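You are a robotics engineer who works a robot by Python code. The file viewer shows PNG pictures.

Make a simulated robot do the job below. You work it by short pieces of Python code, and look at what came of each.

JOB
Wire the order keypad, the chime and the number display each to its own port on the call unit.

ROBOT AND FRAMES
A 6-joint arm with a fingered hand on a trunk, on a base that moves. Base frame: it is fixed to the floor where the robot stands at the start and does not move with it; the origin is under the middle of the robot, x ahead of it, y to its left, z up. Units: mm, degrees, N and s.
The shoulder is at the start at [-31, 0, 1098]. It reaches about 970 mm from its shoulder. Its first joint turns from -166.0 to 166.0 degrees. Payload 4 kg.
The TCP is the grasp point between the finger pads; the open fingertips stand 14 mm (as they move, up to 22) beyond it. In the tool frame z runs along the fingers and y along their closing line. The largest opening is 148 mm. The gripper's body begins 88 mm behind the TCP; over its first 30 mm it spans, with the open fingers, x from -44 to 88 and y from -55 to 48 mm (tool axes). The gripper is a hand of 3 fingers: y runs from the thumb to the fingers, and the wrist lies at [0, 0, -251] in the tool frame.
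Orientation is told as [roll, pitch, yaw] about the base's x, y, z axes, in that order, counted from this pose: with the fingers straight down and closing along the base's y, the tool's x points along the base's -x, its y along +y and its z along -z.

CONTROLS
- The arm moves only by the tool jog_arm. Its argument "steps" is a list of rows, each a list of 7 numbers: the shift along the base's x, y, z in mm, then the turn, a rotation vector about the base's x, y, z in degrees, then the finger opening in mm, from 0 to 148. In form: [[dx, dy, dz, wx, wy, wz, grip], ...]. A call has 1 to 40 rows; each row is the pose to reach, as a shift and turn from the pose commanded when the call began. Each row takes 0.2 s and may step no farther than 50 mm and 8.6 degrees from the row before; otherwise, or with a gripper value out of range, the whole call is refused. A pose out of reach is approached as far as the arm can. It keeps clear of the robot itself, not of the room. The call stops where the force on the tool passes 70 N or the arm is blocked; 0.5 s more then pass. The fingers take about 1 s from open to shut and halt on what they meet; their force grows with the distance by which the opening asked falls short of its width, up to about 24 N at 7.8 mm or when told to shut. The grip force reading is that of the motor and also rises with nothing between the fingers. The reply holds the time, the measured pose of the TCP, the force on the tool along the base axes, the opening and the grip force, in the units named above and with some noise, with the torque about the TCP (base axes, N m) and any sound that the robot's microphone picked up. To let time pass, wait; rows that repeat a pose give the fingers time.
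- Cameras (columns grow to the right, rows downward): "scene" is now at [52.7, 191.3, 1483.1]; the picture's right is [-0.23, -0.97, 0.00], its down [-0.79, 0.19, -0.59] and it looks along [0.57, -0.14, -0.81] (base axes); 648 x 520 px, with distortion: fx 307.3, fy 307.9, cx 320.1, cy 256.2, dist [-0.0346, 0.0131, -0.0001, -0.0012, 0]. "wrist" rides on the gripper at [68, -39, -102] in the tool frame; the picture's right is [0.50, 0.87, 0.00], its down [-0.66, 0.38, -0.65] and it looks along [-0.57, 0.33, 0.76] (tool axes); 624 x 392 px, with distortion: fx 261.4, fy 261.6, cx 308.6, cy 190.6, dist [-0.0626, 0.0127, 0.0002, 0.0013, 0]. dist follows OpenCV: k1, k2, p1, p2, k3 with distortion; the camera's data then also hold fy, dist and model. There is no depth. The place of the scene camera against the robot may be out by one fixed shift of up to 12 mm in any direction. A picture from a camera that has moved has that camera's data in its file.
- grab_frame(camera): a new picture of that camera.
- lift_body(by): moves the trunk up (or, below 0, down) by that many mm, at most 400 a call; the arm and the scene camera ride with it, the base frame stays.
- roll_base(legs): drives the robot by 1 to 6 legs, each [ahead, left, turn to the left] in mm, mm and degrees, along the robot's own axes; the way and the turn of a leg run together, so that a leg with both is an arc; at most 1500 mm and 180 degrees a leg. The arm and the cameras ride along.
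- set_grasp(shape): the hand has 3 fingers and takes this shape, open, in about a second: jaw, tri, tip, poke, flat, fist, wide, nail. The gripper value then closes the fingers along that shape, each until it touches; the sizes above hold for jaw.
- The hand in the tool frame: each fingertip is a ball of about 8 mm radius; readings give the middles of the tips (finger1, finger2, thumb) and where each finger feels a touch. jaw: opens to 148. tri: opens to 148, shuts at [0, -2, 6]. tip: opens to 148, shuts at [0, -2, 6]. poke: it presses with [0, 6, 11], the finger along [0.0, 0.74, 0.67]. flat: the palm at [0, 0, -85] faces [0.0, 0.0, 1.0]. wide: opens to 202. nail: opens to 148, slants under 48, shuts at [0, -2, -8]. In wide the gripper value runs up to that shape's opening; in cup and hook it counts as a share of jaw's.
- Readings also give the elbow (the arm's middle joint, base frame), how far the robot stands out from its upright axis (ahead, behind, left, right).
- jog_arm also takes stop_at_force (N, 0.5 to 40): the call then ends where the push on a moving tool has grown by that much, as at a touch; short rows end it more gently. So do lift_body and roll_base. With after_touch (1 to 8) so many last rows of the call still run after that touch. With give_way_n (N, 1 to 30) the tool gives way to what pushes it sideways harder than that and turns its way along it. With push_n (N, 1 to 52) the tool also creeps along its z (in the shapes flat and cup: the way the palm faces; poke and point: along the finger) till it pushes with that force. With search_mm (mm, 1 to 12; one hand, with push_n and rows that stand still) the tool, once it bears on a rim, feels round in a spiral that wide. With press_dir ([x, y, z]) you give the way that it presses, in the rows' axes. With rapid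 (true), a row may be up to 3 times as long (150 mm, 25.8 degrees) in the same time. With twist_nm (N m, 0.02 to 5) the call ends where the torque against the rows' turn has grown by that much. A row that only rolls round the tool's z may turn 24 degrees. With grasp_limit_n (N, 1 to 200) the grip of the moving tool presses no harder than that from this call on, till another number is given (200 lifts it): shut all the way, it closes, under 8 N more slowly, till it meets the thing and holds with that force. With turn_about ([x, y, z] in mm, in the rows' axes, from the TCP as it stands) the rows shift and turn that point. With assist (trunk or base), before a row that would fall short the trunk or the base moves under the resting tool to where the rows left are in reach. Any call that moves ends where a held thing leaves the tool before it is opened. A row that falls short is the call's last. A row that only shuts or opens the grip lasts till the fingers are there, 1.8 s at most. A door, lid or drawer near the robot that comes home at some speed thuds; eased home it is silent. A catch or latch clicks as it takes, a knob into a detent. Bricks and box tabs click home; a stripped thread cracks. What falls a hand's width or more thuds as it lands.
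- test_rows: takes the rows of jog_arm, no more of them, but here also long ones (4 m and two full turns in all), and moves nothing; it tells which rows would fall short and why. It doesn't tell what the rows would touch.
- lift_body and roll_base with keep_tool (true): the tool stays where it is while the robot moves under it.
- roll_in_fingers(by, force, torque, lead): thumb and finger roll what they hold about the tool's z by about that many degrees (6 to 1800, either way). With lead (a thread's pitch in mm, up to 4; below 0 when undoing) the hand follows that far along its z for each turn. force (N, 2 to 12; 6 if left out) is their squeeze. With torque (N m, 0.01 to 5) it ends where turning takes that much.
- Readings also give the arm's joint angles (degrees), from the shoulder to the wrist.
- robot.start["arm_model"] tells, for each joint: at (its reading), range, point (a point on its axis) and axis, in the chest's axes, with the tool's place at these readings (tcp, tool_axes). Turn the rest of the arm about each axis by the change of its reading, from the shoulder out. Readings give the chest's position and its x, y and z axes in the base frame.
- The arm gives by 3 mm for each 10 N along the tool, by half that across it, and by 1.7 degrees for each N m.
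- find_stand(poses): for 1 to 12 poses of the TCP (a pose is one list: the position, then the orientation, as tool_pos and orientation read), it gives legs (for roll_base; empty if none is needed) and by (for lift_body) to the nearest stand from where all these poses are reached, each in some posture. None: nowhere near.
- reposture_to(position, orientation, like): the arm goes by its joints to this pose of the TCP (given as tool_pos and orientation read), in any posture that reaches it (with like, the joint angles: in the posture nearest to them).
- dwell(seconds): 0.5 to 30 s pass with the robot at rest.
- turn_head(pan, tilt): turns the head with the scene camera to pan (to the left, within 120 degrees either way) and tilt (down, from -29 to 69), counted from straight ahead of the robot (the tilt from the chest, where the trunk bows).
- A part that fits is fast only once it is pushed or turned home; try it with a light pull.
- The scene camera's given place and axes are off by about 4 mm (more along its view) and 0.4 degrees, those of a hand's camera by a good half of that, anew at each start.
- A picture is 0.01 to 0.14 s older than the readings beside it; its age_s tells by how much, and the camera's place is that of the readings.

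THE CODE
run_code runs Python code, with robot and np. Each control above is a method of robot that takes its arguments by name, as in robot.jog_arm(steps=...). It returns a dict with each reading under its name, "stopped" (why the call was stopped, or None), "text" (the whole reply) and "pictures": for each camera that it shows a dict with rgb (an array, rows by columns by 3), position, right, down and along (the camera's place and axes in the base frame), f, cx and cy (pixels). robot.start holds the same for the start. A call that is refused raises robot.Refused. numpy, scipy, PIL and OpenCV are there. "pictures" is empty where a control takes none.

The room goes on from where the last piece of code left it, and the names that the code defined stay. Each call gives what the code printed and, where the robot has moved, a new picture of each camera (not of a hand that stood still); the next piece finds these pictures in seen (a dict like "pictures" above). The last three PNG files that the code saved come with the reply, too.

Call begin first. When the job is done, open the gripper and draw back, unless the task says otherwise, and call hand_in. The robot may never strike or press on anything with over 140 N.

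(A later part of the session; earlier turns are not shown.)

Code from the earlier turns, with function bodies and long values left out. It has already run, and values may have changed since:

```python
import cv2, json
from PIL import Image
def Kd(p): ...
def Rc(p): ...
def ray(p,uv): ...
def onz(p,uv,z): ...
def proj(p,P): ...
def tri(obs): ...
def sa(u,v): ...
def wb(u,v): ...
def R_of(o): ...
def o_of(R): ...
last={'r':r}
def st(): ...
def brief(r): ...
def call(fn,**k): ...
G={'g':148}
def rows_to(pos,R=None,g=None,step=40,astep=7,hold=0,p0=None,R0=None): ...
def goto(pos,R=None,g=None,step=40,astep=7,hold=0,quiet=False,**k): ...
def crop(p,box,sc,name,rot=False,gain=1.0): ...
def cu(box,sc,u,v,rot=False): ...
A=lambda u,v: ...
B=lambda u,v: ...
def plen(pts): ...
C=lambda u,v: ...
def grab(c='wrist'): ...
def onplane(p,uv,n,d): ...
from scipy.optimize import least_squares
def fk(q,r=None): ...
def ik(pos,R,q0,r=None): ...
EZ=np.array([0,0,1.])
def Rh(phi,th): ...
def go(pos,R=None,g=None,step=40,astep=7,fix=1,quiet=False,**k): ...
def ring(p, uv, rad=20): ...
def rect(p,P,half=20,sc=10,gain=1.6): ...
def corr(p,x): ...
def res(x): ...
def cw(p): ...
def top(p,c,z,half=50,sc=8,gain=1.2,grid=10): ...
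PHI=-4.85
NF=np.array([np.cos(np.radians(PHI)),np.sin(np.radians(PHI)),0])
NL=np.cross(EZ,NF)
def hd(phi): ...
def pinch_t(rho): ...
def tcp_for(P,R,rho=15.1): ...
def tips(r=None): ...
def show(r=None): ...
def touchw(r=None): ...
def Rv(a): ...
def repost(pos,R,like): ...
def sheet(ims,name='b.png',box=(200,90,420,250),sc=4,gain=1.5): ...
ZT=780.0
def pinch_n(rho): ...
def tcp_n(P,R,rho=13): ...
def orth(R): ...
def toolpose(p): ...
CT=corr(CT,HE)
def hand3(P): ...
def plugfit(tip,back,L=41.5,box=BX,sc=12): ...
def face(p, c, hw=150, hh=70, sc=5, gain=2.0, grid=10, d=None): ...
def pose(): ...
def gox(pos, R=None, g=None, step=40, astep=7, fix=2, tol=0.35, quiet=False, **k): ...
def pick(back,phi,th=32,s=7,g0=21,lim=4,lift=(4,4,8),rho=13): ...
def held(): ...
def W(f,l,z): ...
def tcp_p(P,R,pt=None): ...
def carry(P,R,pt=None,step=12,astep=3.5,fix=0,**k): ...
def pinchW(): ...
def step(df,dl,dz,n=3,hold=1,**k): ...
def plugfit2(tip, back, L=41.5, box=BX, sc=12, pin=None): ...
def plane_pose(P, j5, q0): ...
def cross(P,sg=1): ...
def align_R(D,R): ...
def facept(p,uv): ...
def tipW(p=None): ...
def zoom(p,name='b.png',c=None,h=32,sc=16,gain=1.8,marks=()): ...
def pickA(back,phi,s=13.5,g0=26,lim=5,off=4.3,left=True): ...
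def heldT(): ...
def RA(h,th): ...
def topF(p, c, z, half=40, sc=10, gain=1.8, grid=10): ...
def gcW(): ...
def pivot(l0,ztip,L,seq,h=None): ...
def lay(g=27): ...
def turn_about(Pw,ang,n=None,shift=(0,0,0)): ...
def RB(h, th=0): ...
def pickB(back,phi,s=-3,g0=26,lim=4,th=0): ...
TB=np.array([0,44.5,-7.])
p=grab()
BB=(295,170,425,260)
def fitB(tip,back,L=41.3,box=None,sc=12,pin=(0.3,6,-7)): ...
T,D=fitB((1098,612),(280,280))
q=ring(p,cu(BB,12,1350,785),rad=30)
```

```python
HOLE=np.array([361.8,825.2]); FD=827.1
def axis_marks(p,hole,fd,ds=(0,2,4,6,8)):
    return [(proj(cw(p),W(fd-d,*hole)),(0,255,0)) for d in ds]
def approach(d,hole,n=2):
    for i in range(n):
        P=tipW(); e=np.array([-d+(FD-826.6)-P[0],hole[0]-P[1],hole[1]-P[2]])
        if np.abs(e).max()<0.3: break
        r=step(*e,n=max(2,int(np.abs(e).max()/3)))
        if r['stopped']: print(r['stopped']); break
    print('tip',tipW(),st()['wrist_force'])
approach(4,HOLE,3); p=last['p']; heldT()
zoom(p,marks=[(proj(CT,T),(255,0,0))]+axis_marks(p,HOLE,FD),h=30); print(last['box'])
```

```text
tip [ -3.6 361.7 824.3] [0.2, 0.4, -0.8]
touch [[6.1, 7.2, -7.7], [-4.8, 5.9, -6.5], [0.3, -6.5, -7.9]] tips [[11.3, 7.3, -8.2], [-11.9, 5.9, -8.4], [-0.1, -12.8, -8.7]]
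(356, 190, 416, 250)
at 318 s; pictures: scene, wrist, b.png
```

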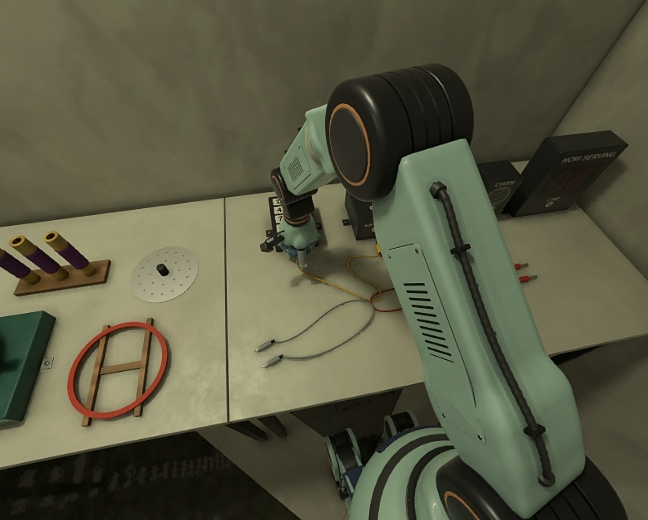

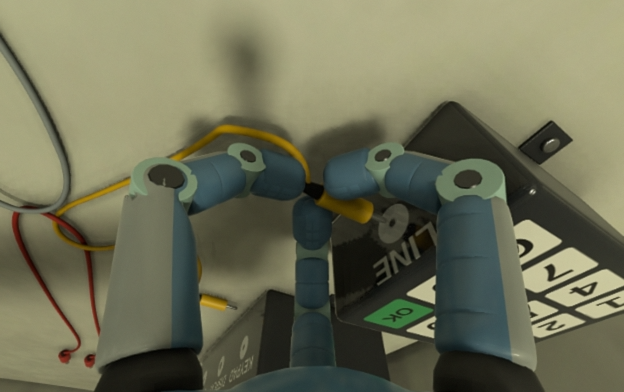

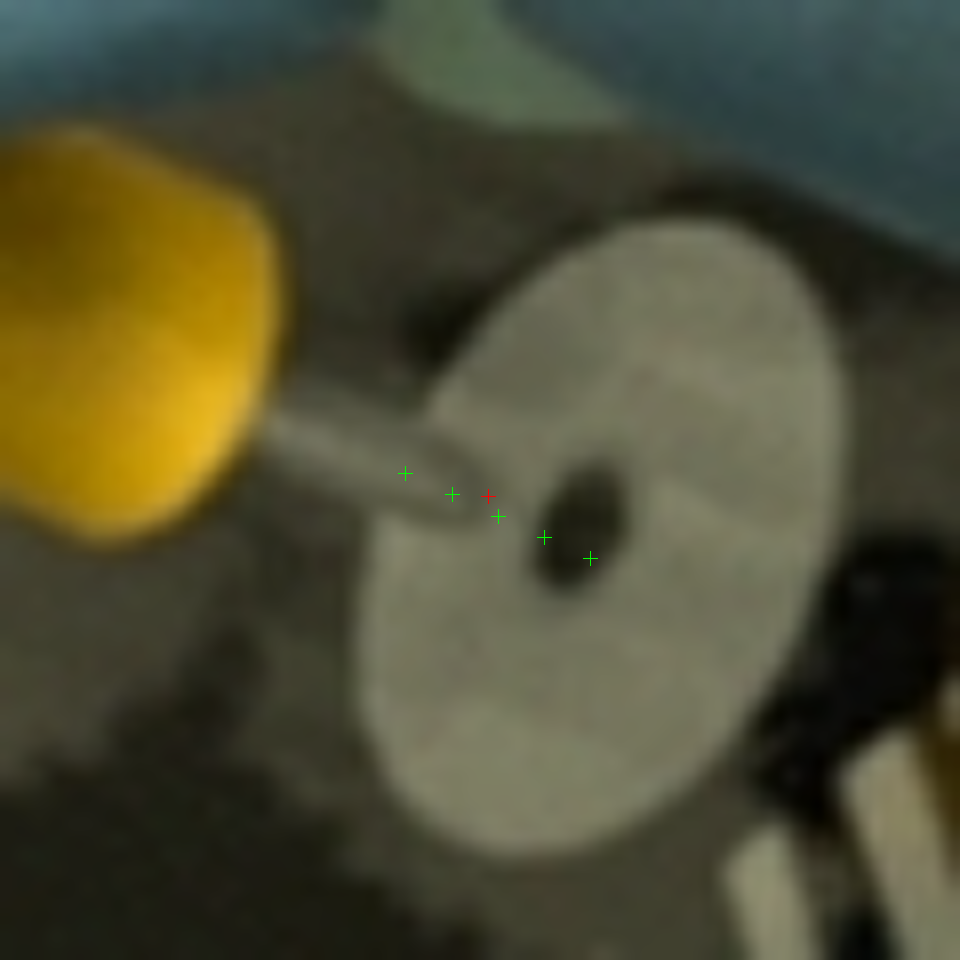

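```python
def push(d,f=2,row=0.5,dl=0,dz=0):
    n=int(np.ceil(d/row)); r=step(d,dl,dz,n=n,hold=0,stop_at_force=f)
    F=np.array(r['wrist_force']); print('tip',tipW(),'F(f,l,z)',np.array([F@NF,F@NL,F[2]]),r['stopped'],r.get('sound')); heldT(); return r
r=push(6.5); p=last['p']
zoom(p,marks=[(proj(CT,T),(255,0,0))],h=30); print(last['box'])
```

```text
tip [ -1.8 362.  823.9] F(f,l,z) [-1.9 -0.7 -0.2] stopped in row 7: the force on the tool changed by as much as was asked; the commanded pose now lies on the row's line, as far along as the tool got None
touch [[6.2, 5.9, -7.8], [-5.9, 5.8, -6.9], [-0.5, -7.4, -7.8]] tips [[11.9, 6.0, -8.1], [-11.9, 5.9, -8.4], [-0.4, -14.1, -8.1]]
(356, 190, 416, 250)
at 320 s; pictures: scene, wrist, b.png
```

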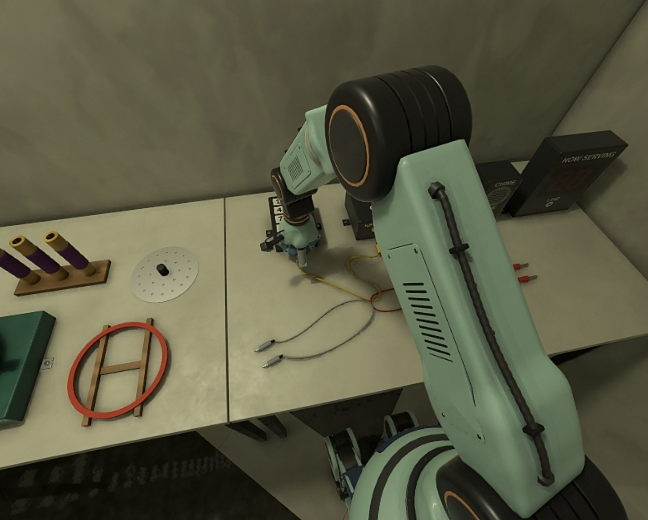

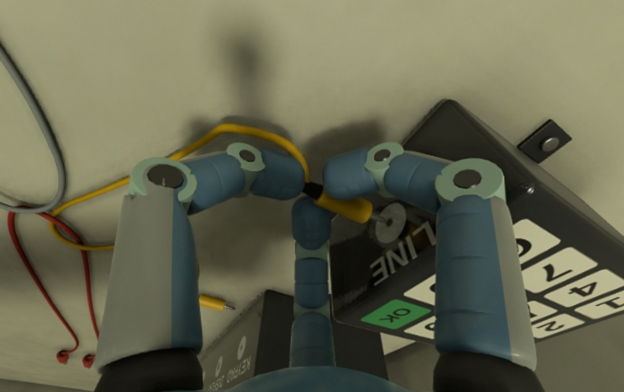

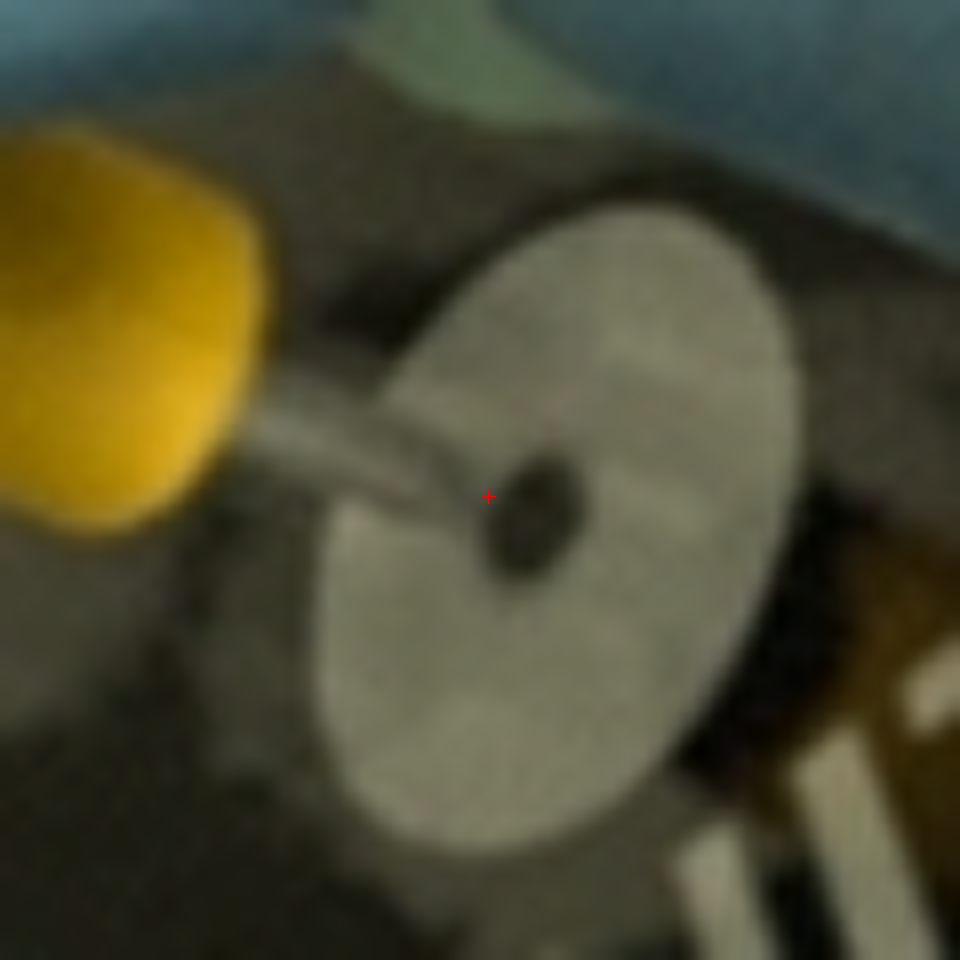

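```python
def off(p,tip,hole,sc=16):
    a=facept(p,cu(last['box'],sc,*tip)); b=facept(p,cu(last['box'],sc,*hole)); print('tip on face',a,'hole',b,'move',b-a); return b-a
e=off(p,(468,490),(535,520))
P0=tipW(p)
step(-2.5,0,0,n=2)
def rel(target,n=3,tol=0.35):
    for i in range(n):
        P=tipW(); d=np.array(target)-P
        if np.abs(d).max()<tol: break
        step(*d,n=2)
    print('at',tipW(),'want',np.array(target))
rel(P0+[-2.5,e[0],e[1]]); p=last['p']; i1=zoom(p,None,h=30,sc=14)
r=push(7); p=last['p']; i2=zoom(p,None,h=30,sc=14); Image.fromarray(np.hstack([i1,i2])).save('b.png')
```

```text
tip on face [359.8 821.1] hole [362.1 824.3] move [2.3 3.2]
at [ -3.7 364.4 827.6] want [ -4.3 364.3 827.1]
tip [  1.4 364.4 828.2] F(f,l,z) [-2.1 -0.9  0.5] None None
touch [[5.9, 5.4, -8.4], [-4.4, 6.4, -7.0], [-0.1, -6.5, -7.8]] tips [[13.4, 5.8, -7.4], [-10.9, 5.9, -8.1], [-0.4, -13.6, -7.6]]
at 326 s; pictures: scene, wrist, b.png
```

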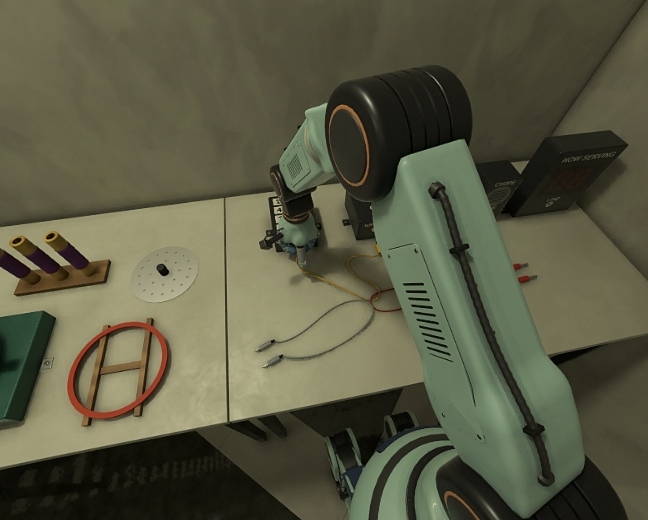

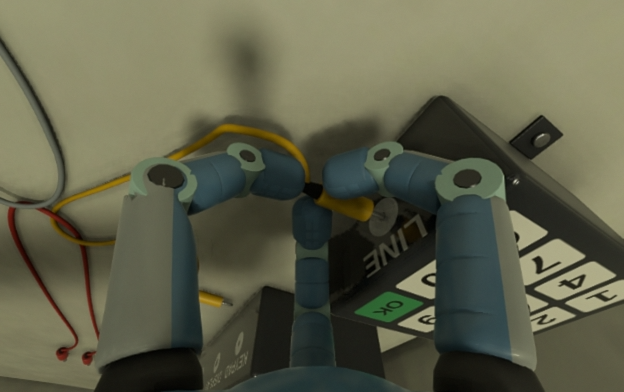

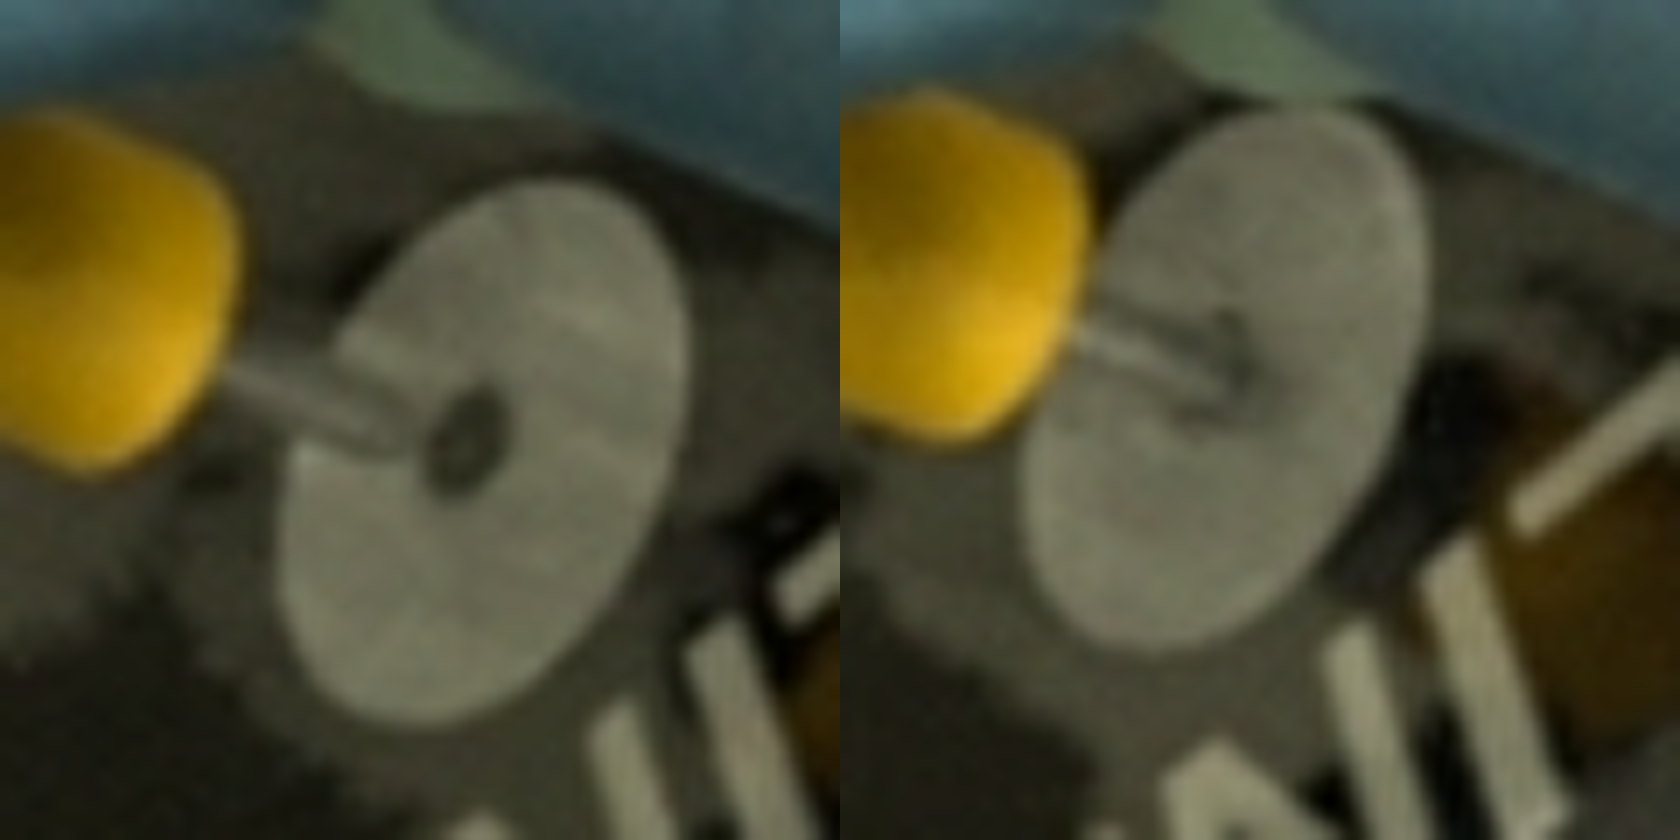

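```python
ims=[]
for i in range(2):
    r=push(4,f=3.5); ims.append(zoom(last['p'],None,c=(365,212),h=60,sc=7))
    if r['stopped']: break
Image.fromarray(np.hstack(ims)).save('b.png')
```

```text
tip [  6.  364.  826.6] F(f,l,z) [-3.4 -0.4 -0.2] None None
touch [[6.2, 6.1, -7.1], [-5.1, 6.2, -6.8], [-0.5, -7.5, -7.8]] tips [[11.8, 5.6, -9.0], [-11.1, 6.8, -9.1], [-0.4, -13.6, -7.6]]
tip [  7.5 363.1 825.9] F(f,l,z) [-2.5  0.1 -0.6] stopped in row 8: the force on the tool changed by as much as was asked; the commanded pose now lies on the row's line, as far along as the tool got None
touch [[6.0, 5.9, -6.9], [-5.1, 4.7, -7.6], [0.4, -7.9, -8.1]] tips [[11.8, 5.6, -9.0], [-11.1, 6.8, -9.1], [-0.4, -13.6, -7.6]]
at 330 s; pictures: scene, wrist, b.png
```

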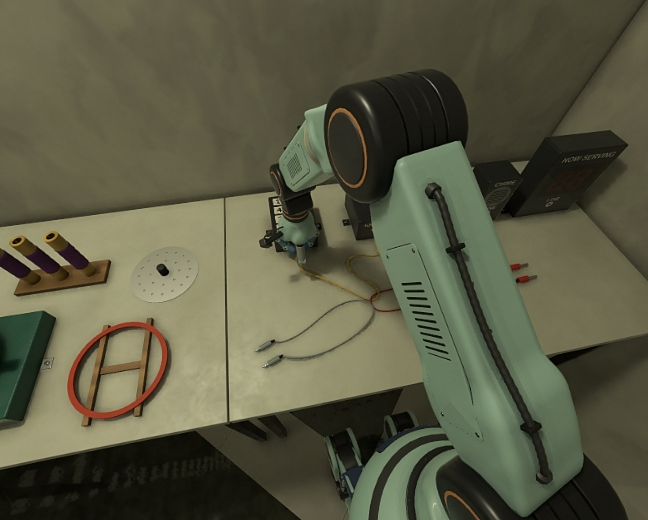

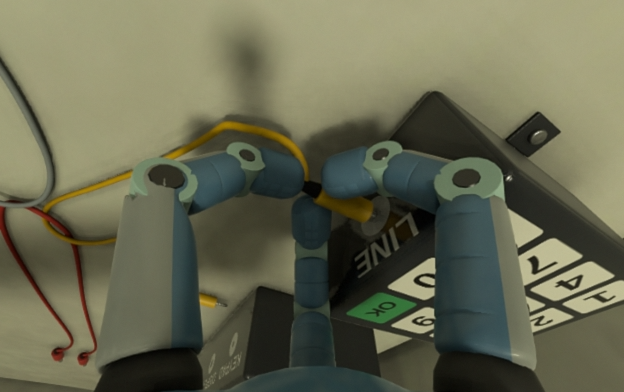

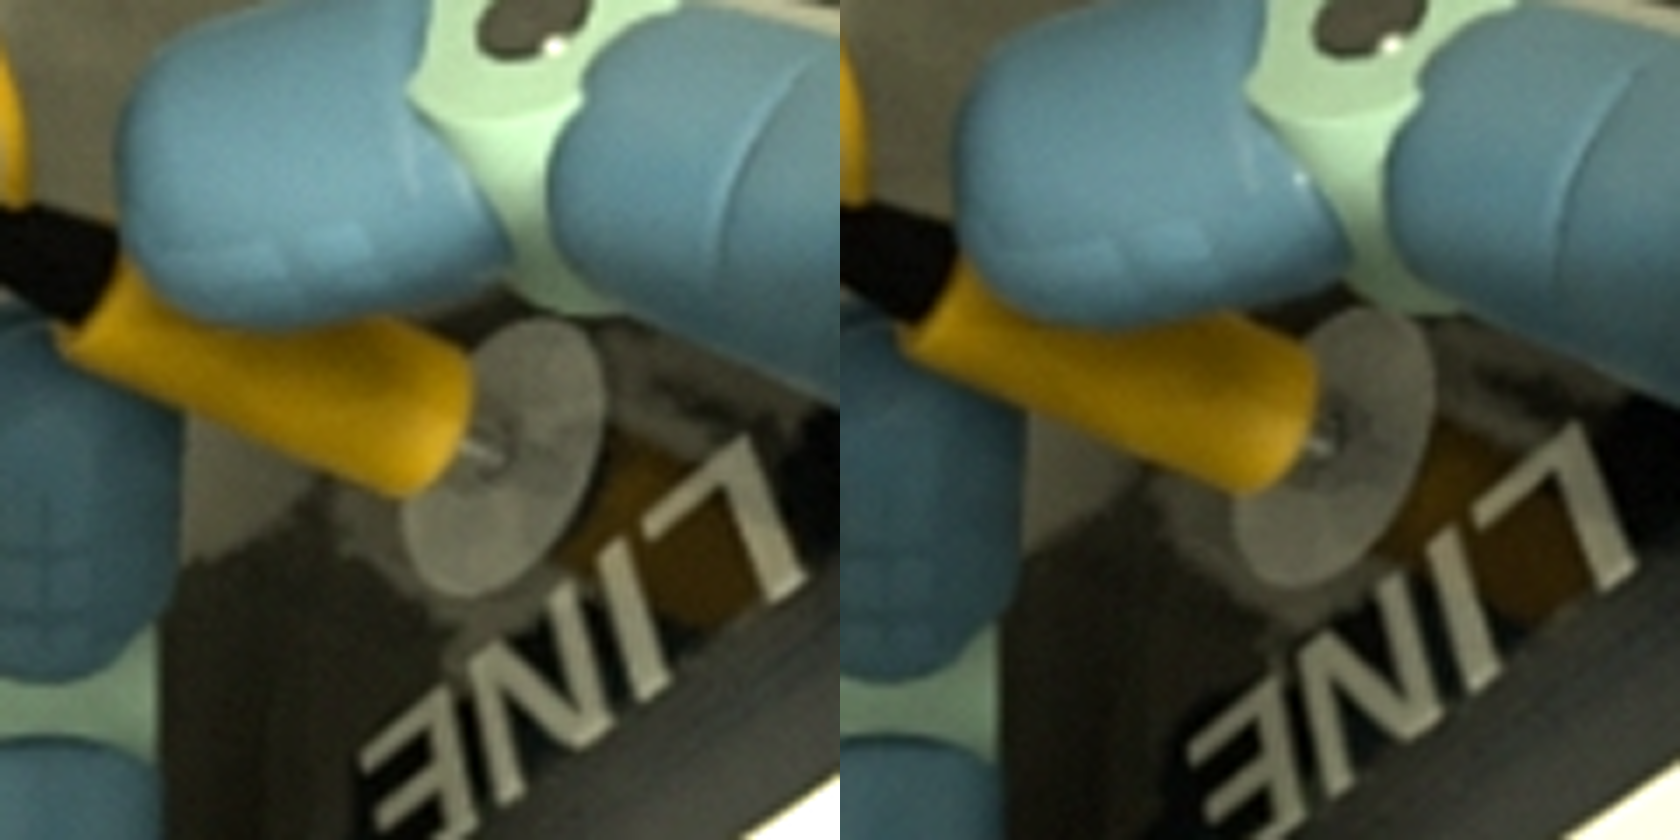

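```python
r=call(robot.jog_arm,steps=[[0,0,0,0,0,0,0]]*4,grasp_limit_n=9); brief(r); heldT(); ims=[zoom(grab(),None,c=(365,212),h=60,sc=7)]
r=push(5,f=7); print(r['text']); ims.append(zoom(last['p'],None,c=(365,212),h=60,sc=7))
Image.fromarray(np.hstack(ims)).save('b.png')
```

```text
t 330.9 pos [816.8, 293.5, 819.5] o [-0.1, 0.0, -94.7] F [-2.6, 1.5, -0.1] M [0.02, -0.01, 0.03] w 10.3 gf 9.0 stop None
touch [[5.0, 4.5, -8.7], [-4.6, 5.1, -8.1], [-0.4, -8.4, -7.9]] tips [[12.0, 5.0, -9.4], [-11.5, 5.1, -9.3], [0.1, -12.4, -8.0]]
tip [  8.  363.6 826. ] F(f,l,z) [-9.2  0.4 -0.2] None None
touch [[6.4, 5.1, -7.2], [-4.6, 3.4, -6.7], [0.4, -9.0, -7.7]] tips [[12.2, 3.8, -8.4], [-10.6, 3.9, -8.5], [-0.6, -14.6, -7.3]]
time_s: 333.1
tool_pos: [818.7, 293.0, 817.6]
orientation: [-0.1, 0.0, -94.7]
wrist_force: [-9.1, 1.2, -0.2]
moment: [-0.01, -0.09, 0.03]
gripper_width: 10.1
gripper_force: 8.9
shape: nail
fingertips: [[12.2, 3.8, -8.4], [-10.6, 3.9, -8.5], [-0.6, -14.6, -7.3]]
touch: [[6.4, 5.1, -7.2], [-4.6, 3.4, -6.7], [0.4, -9.0, -7.7]]
joint angles: [-11.0, 41.7, 0.0, 89.1, -2.4, 40.8, 17.5]
elbow: [578.2, 238.4, 1307.8]
joints allow a turn about the tool's z of: [150.0, -190.0]
trunk travel left (down, up): [-250.0, 67.0]
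robot x, y, heading: [297.1, 184.8, 0.0]
stands out: [578.0, 293.0, 350.0, 260.0]
chest position: [235.4, 185.6, 1103.2]
chest axes: [[0.9882, 0.0005, -0.1533], [-0.0005, 1.0, -0.0001], [0.1533, 0.0002, 0.9882]]
head pan, tilt: [-15.1, 54.9]
at 333 s; pictures: scene, wrist, b.png
```

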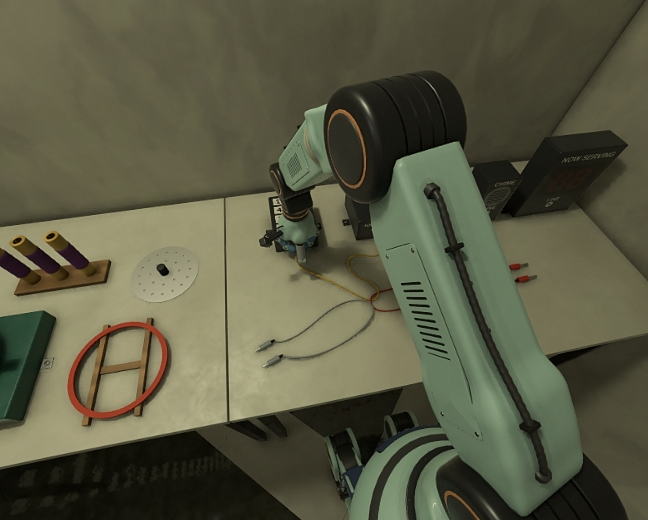

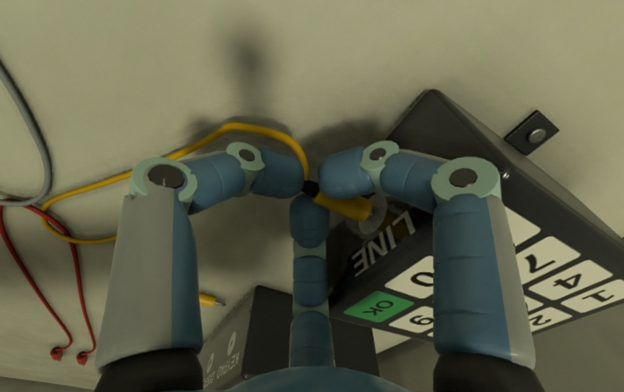

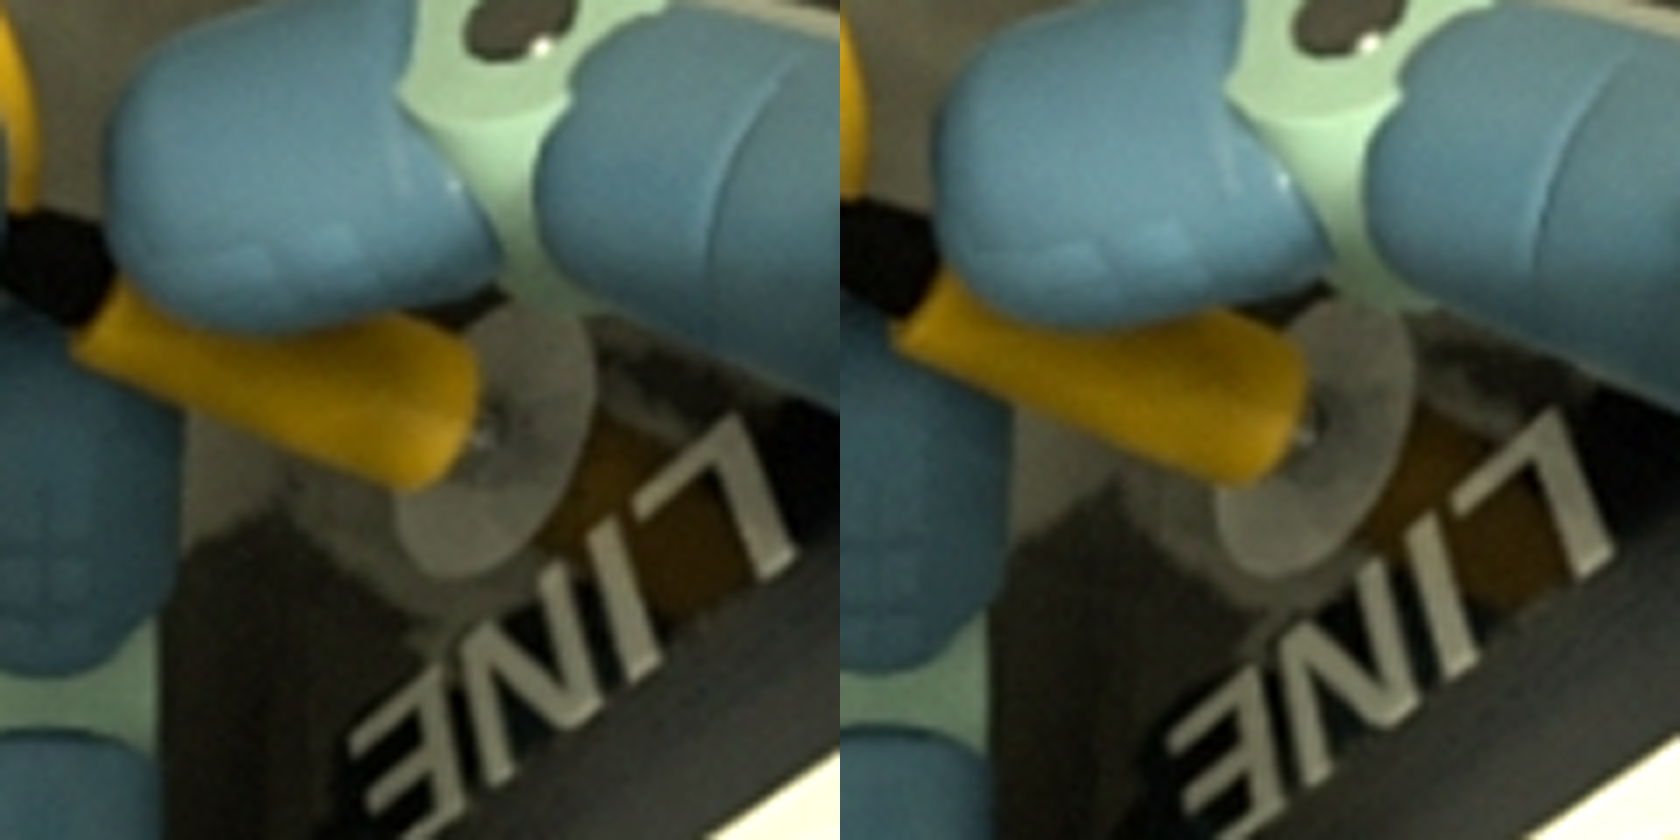

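```python
ims=[]
for i in range(2):
    r=push(3.5,f=7); print([l for l in r['text'].split('\n') if 'sound' in l or 'click' in l],r['moment']); ims.append(zoom(last['p'],None,c=(365,212),h=60,sc=7))
    if r['stopped']: break
Image.fromarray(np.hstack(ims)).save('b.png')
```

```text
tip [  8.6 363.5 826.2] F(f,l,z) [-6.   0.8  1.3] stopped in row 7: the force on the tool changed by as much as was asked; the commanded pose now lies on the row's line, as far along as the tool got None
touch [[5.6, 4.1, -7.2], [-5.4, 4.3, -6.8], [0.1, -9.2, -8.3]] tips [[12.2, 3.8, -8.4], [-10.5, 3.8, -9.2], [-0.6, -14.6, -7.3]]
[] [-0.03, -0.05, 0.02]
at 335 s; pictures: scene, wrist, b.png
```

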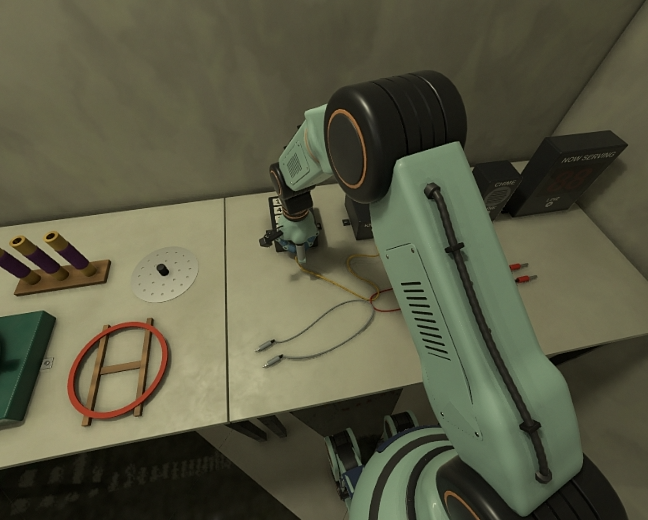

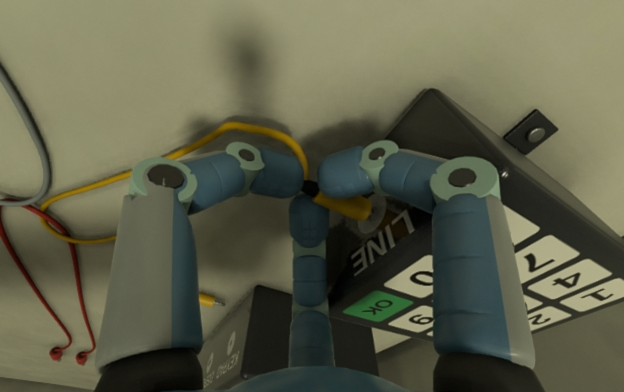

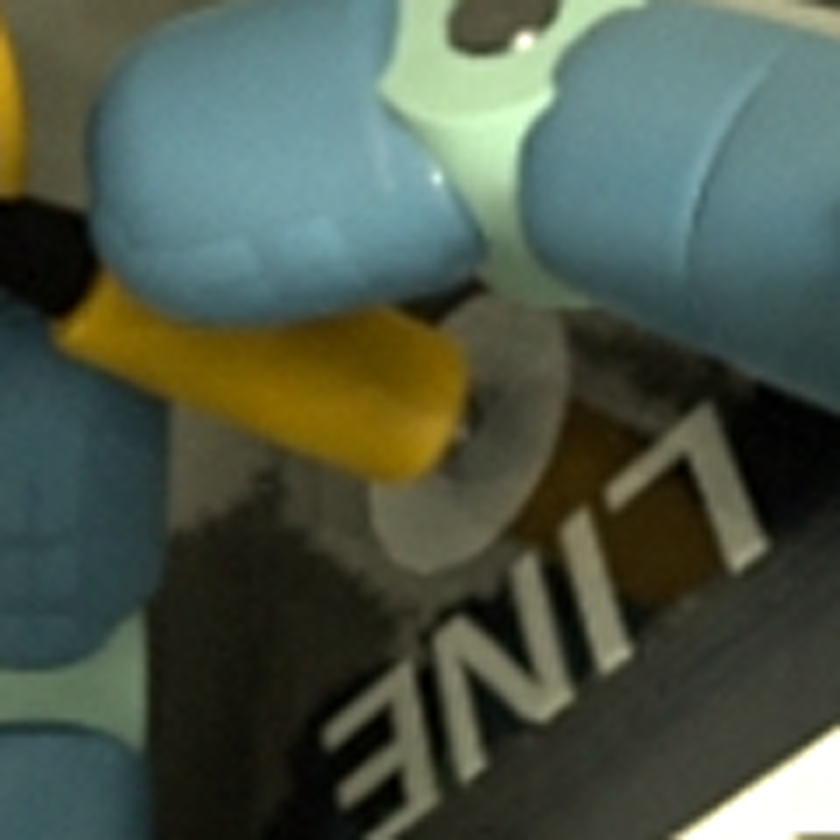

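```python
def circle(p,c,r,n=60):
    a=np.linspace(0,2*np.pi,n); return proj(cw(p),c+r*(np.cos(a)[:,None]*NL+np.sin(a)[:,None]*EZ))
def overlay(p,hole,fd,rb,gaps=(0,2,4,6),name='b.png',c=None,h=36,sc=18,gain=2.0):
    c=proj(cw(p),W(fd,*hole)) if c is None else c
    im=zoom(p,None,c=c,h=h,sc=sc,gain=gain); x0,y0=last['box'][:2]
    def dr(pts,col):
        for q in pts: cv2.circle(im,(int((q[0]-x0+.5)*sc),int((q[1]-y0+.5)*sc)),2,col,-1)
    dr(circle(p,W(fd,*hole),11.3),(0,255,255))
    for g_,col in zip(gaps,[(255,0,0),(0,255,0),(0,0,255),(255,0,255)]): dr(circle(p,W(fd-g_,*hole),rb,40),col)
    if name: Image.fromarray(im).save(name)
    return im
p=last['p']; hl=facept(p,cu((305,152,425,272),7,466,432)); print(hl)
overlay(p,hl,FD,6)
```

```text
[362.3 824.1]
at 335 s; pictures: b.png
```

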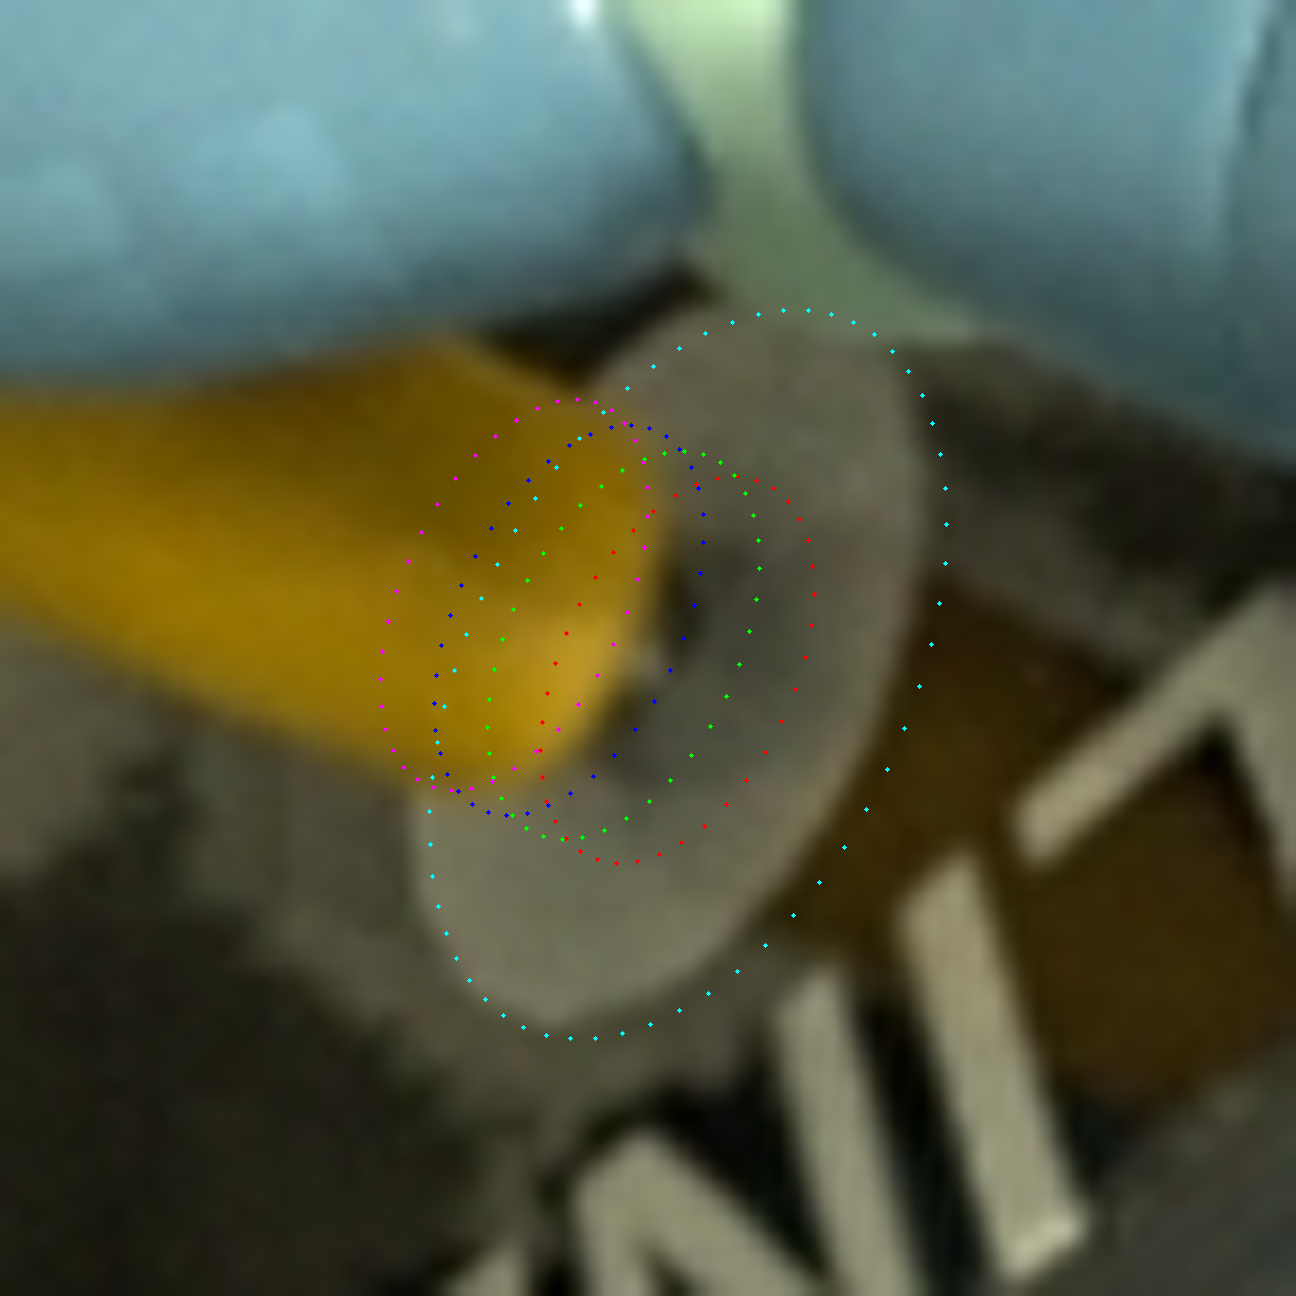

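```python
def press(f,n=8,**k):
    r=call(robot.jog_arm,steps=[[0,0,0,0,0,0,G['g']]]*n,push_n=f,press_dir=list(map(float,NF)),**k)
    keys=[k_ for k_ in r if k_ not in KEYS]
    print('tip',tipW(),'F',r['wrist_force'],'M',r['moment'],r['stopped'],{k_:r[k_] for k_ in keys}); heldT(); return r
KEYS=set(st().keys())|{'mean force','touch'}
ims=[]
for f in (15,22):
    r=press(f,grasp_limit_n=12); ims.append(zoom(last['p'],None,c=(365,212),h=60,sc=7))
    if r['stopped']: break
print(r['text'])
Image.fromarray(np.hstack(ims)).save('b.png')
```

```text
tip [ 11.8 363.1 826.1] F [-14.5, 1.9, 0.7] M [-0.04, -0.18, -0.01] None {}
touch [[6.3, 3.8, -7.1], [-4.7, 3.5, -6.0], [-0.4, -10.0, -7.4]] tips [[11.9, 3.1, -9.4], [-10.9, 2.4, -9.4], [-0.8, -14.9, -7.2]]
tip [ 12.3 362.7 827. ] F [-20.4, 0.4, 2.5] M [0.01, -0.55, 0.01] None {}
touch [[5.6, 1.8, -6.2], [-4.3, 2.0, -4.8], [0.5, -10.8, -6.7]] tips [[12.0, 1.3, -9.6], [-11.0, 1.2, -9.4], [-0.8, -14.9, -7.2]]
time_s: 339.0
tool_pos: [821.8, 292.1, 818.9]
orientation: [0.3, 0.0, -94.6]
wrist_force: [-20.4, 0.4, 2.5]
mean force: [-20.09, 1.45, 1.36]
moment: [0.01, -0.55, 0.01]
gripper_width: 9.4
gripper_force: 12.7
shape: nail
fingertips: [[12.0, 1.3, -9.6], [-11.0, 1.2, -9.4], [-0.8, -14.9, -7.2]]
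touch: [[5.6, 1.8, -6.2], [-4.3, 2.0, -4.8], [0.5, -10.8, -6.7]]
joint angles: [-11.0, 41.9, 0.0, 88.6, -2.7, 40.5, 17.6]
elbow: [576.3, 238.4, 1303.1]
joints allow a turn about the tool's z of: [150.0, -190.0]
trunk travel left (down, up): [-250.0, 67.0]
robot x, y, heading: [297.0, 184.9, 0.0]
stands out: [579.0, 294.0, 350.0, 260.0]
chest position: [233.3, 186.1, 1102.4]
chest axes: [[0.9883, 0.0005, -0.1522], [-0.0005, 1.0, -0.0001], [0.1522, 0.0002, 0.9883]]
head pan, tilt: [-15.1, 54.9]
at 339 s; pictures: scene, wrist, b.png
```

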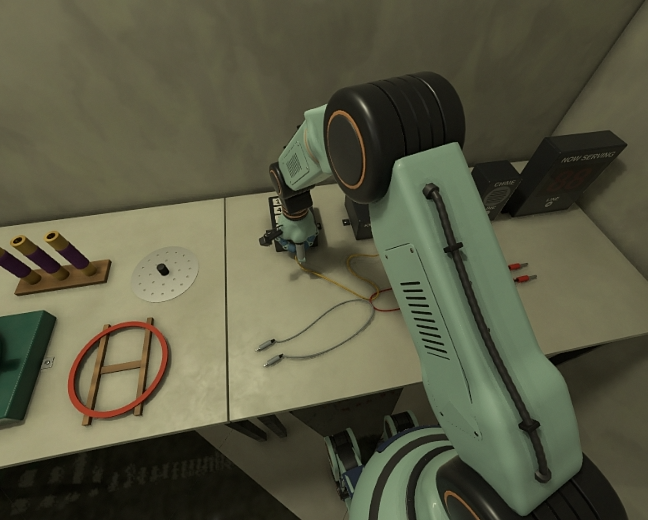

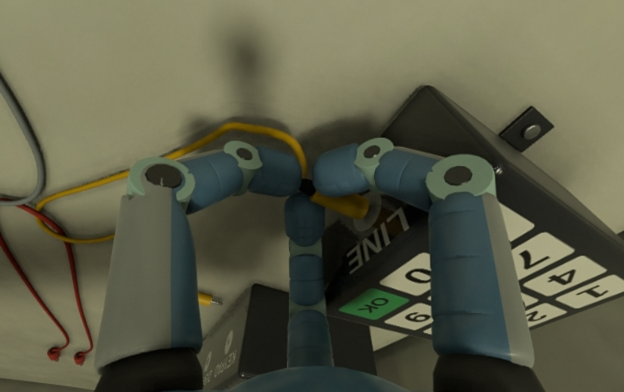

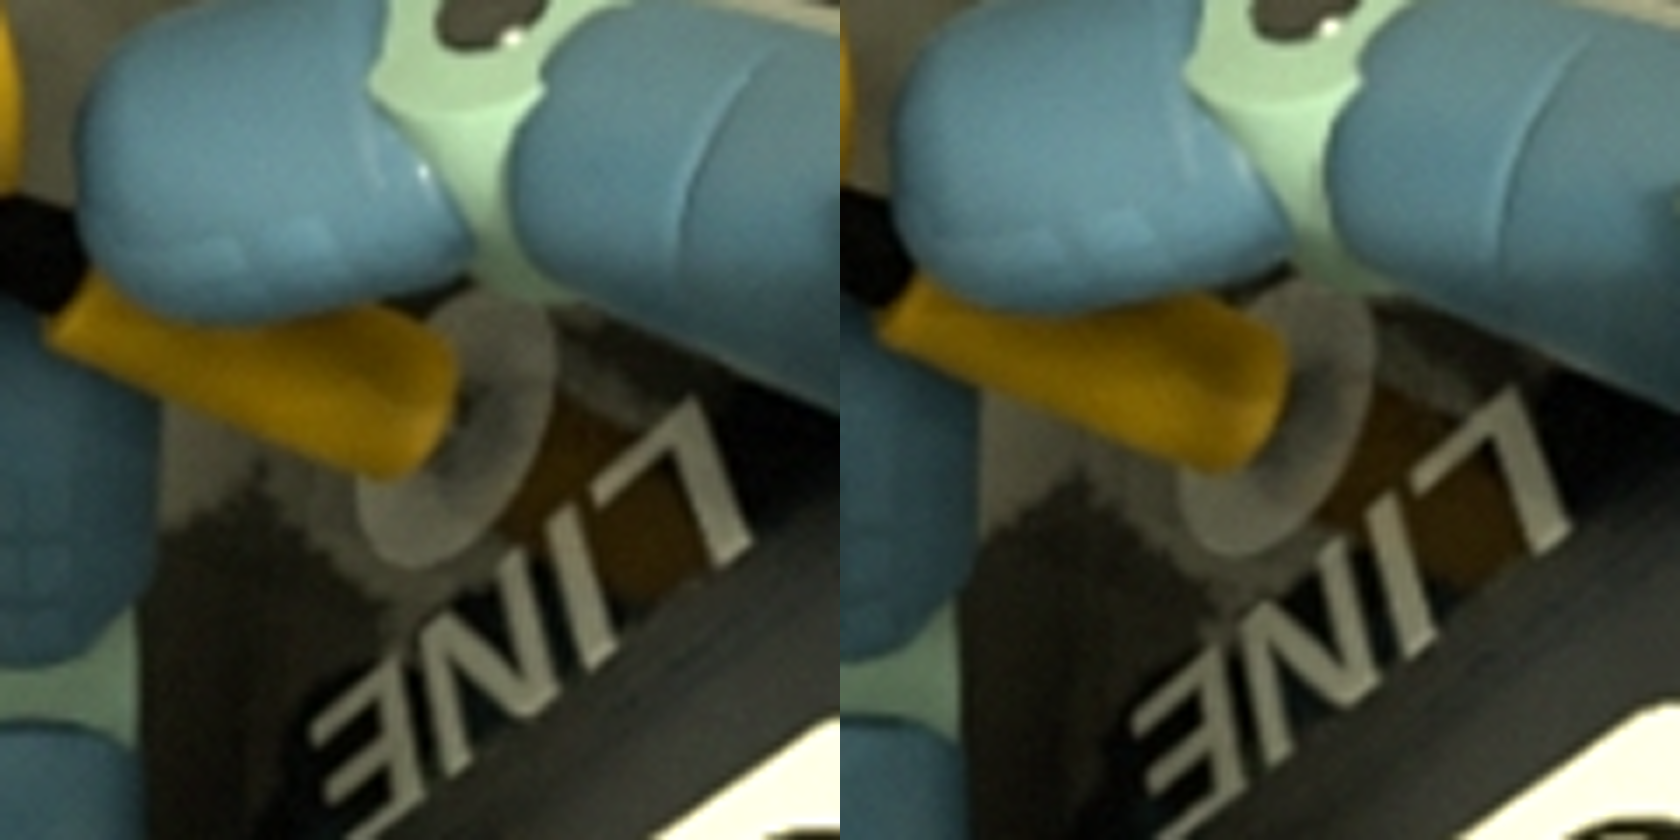

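```python
def unload(tol=1.5):
    for i in range(5):
        r=call(robot.dwell,seconds=.5); F=np.array(r['mean force']); 
        if np.linalg.norm(F)<tol: break
        d=F*0.28; call(robot.jog_arm,steps=[list(map(float,np.r_[d,0,0,0,G['g']]))]*2)
    print('F',F)
unload(); heldT()
r=call(robot.jog_arm,steps=[[0,0,0,0,0,0,24]]*2); G['g']=24; print(r['stopped'])
r=call(robot.jog_arm,steps=[[0,0,0,0,0,0,24]]*3); brief(r); heldT()
r=step(-6,0,0); p=grab(); zoom(p,'a.png',c=(350,212),h=80,sc=7); print(last['box'])
```

```text
F [-0.7 -0.3 -0.2]
touch [[5.7, 5.3, -5.0], [-5.0, 5.0, -5.7], [0.5, -6.4, -8.5]] tips [[10.3, 5.0, -8.9], [-10.7, 3.5, -8.6], [-0.2, -12.2, -8.3]]
None
t 346.2 pos [816.1, 294.7, 820.1] o [0.3, 0.1, -94.8] F [-6.0, 0.8, 0.8] M [-0.02, -0.26, -0.05] w 24.7 gf 0.0 stop None
touch [[48.6, 36.6, -33.9], [-48.2, 35.9, -34.9], None] tips [[16.9, 10.0, -7.7], [-19.0, 10.3, -8.2], [0.2, -20.3, -8.3]]
(270, 132, 430, 292)
at 347 s; pictures: scene, wrist, a.png
```

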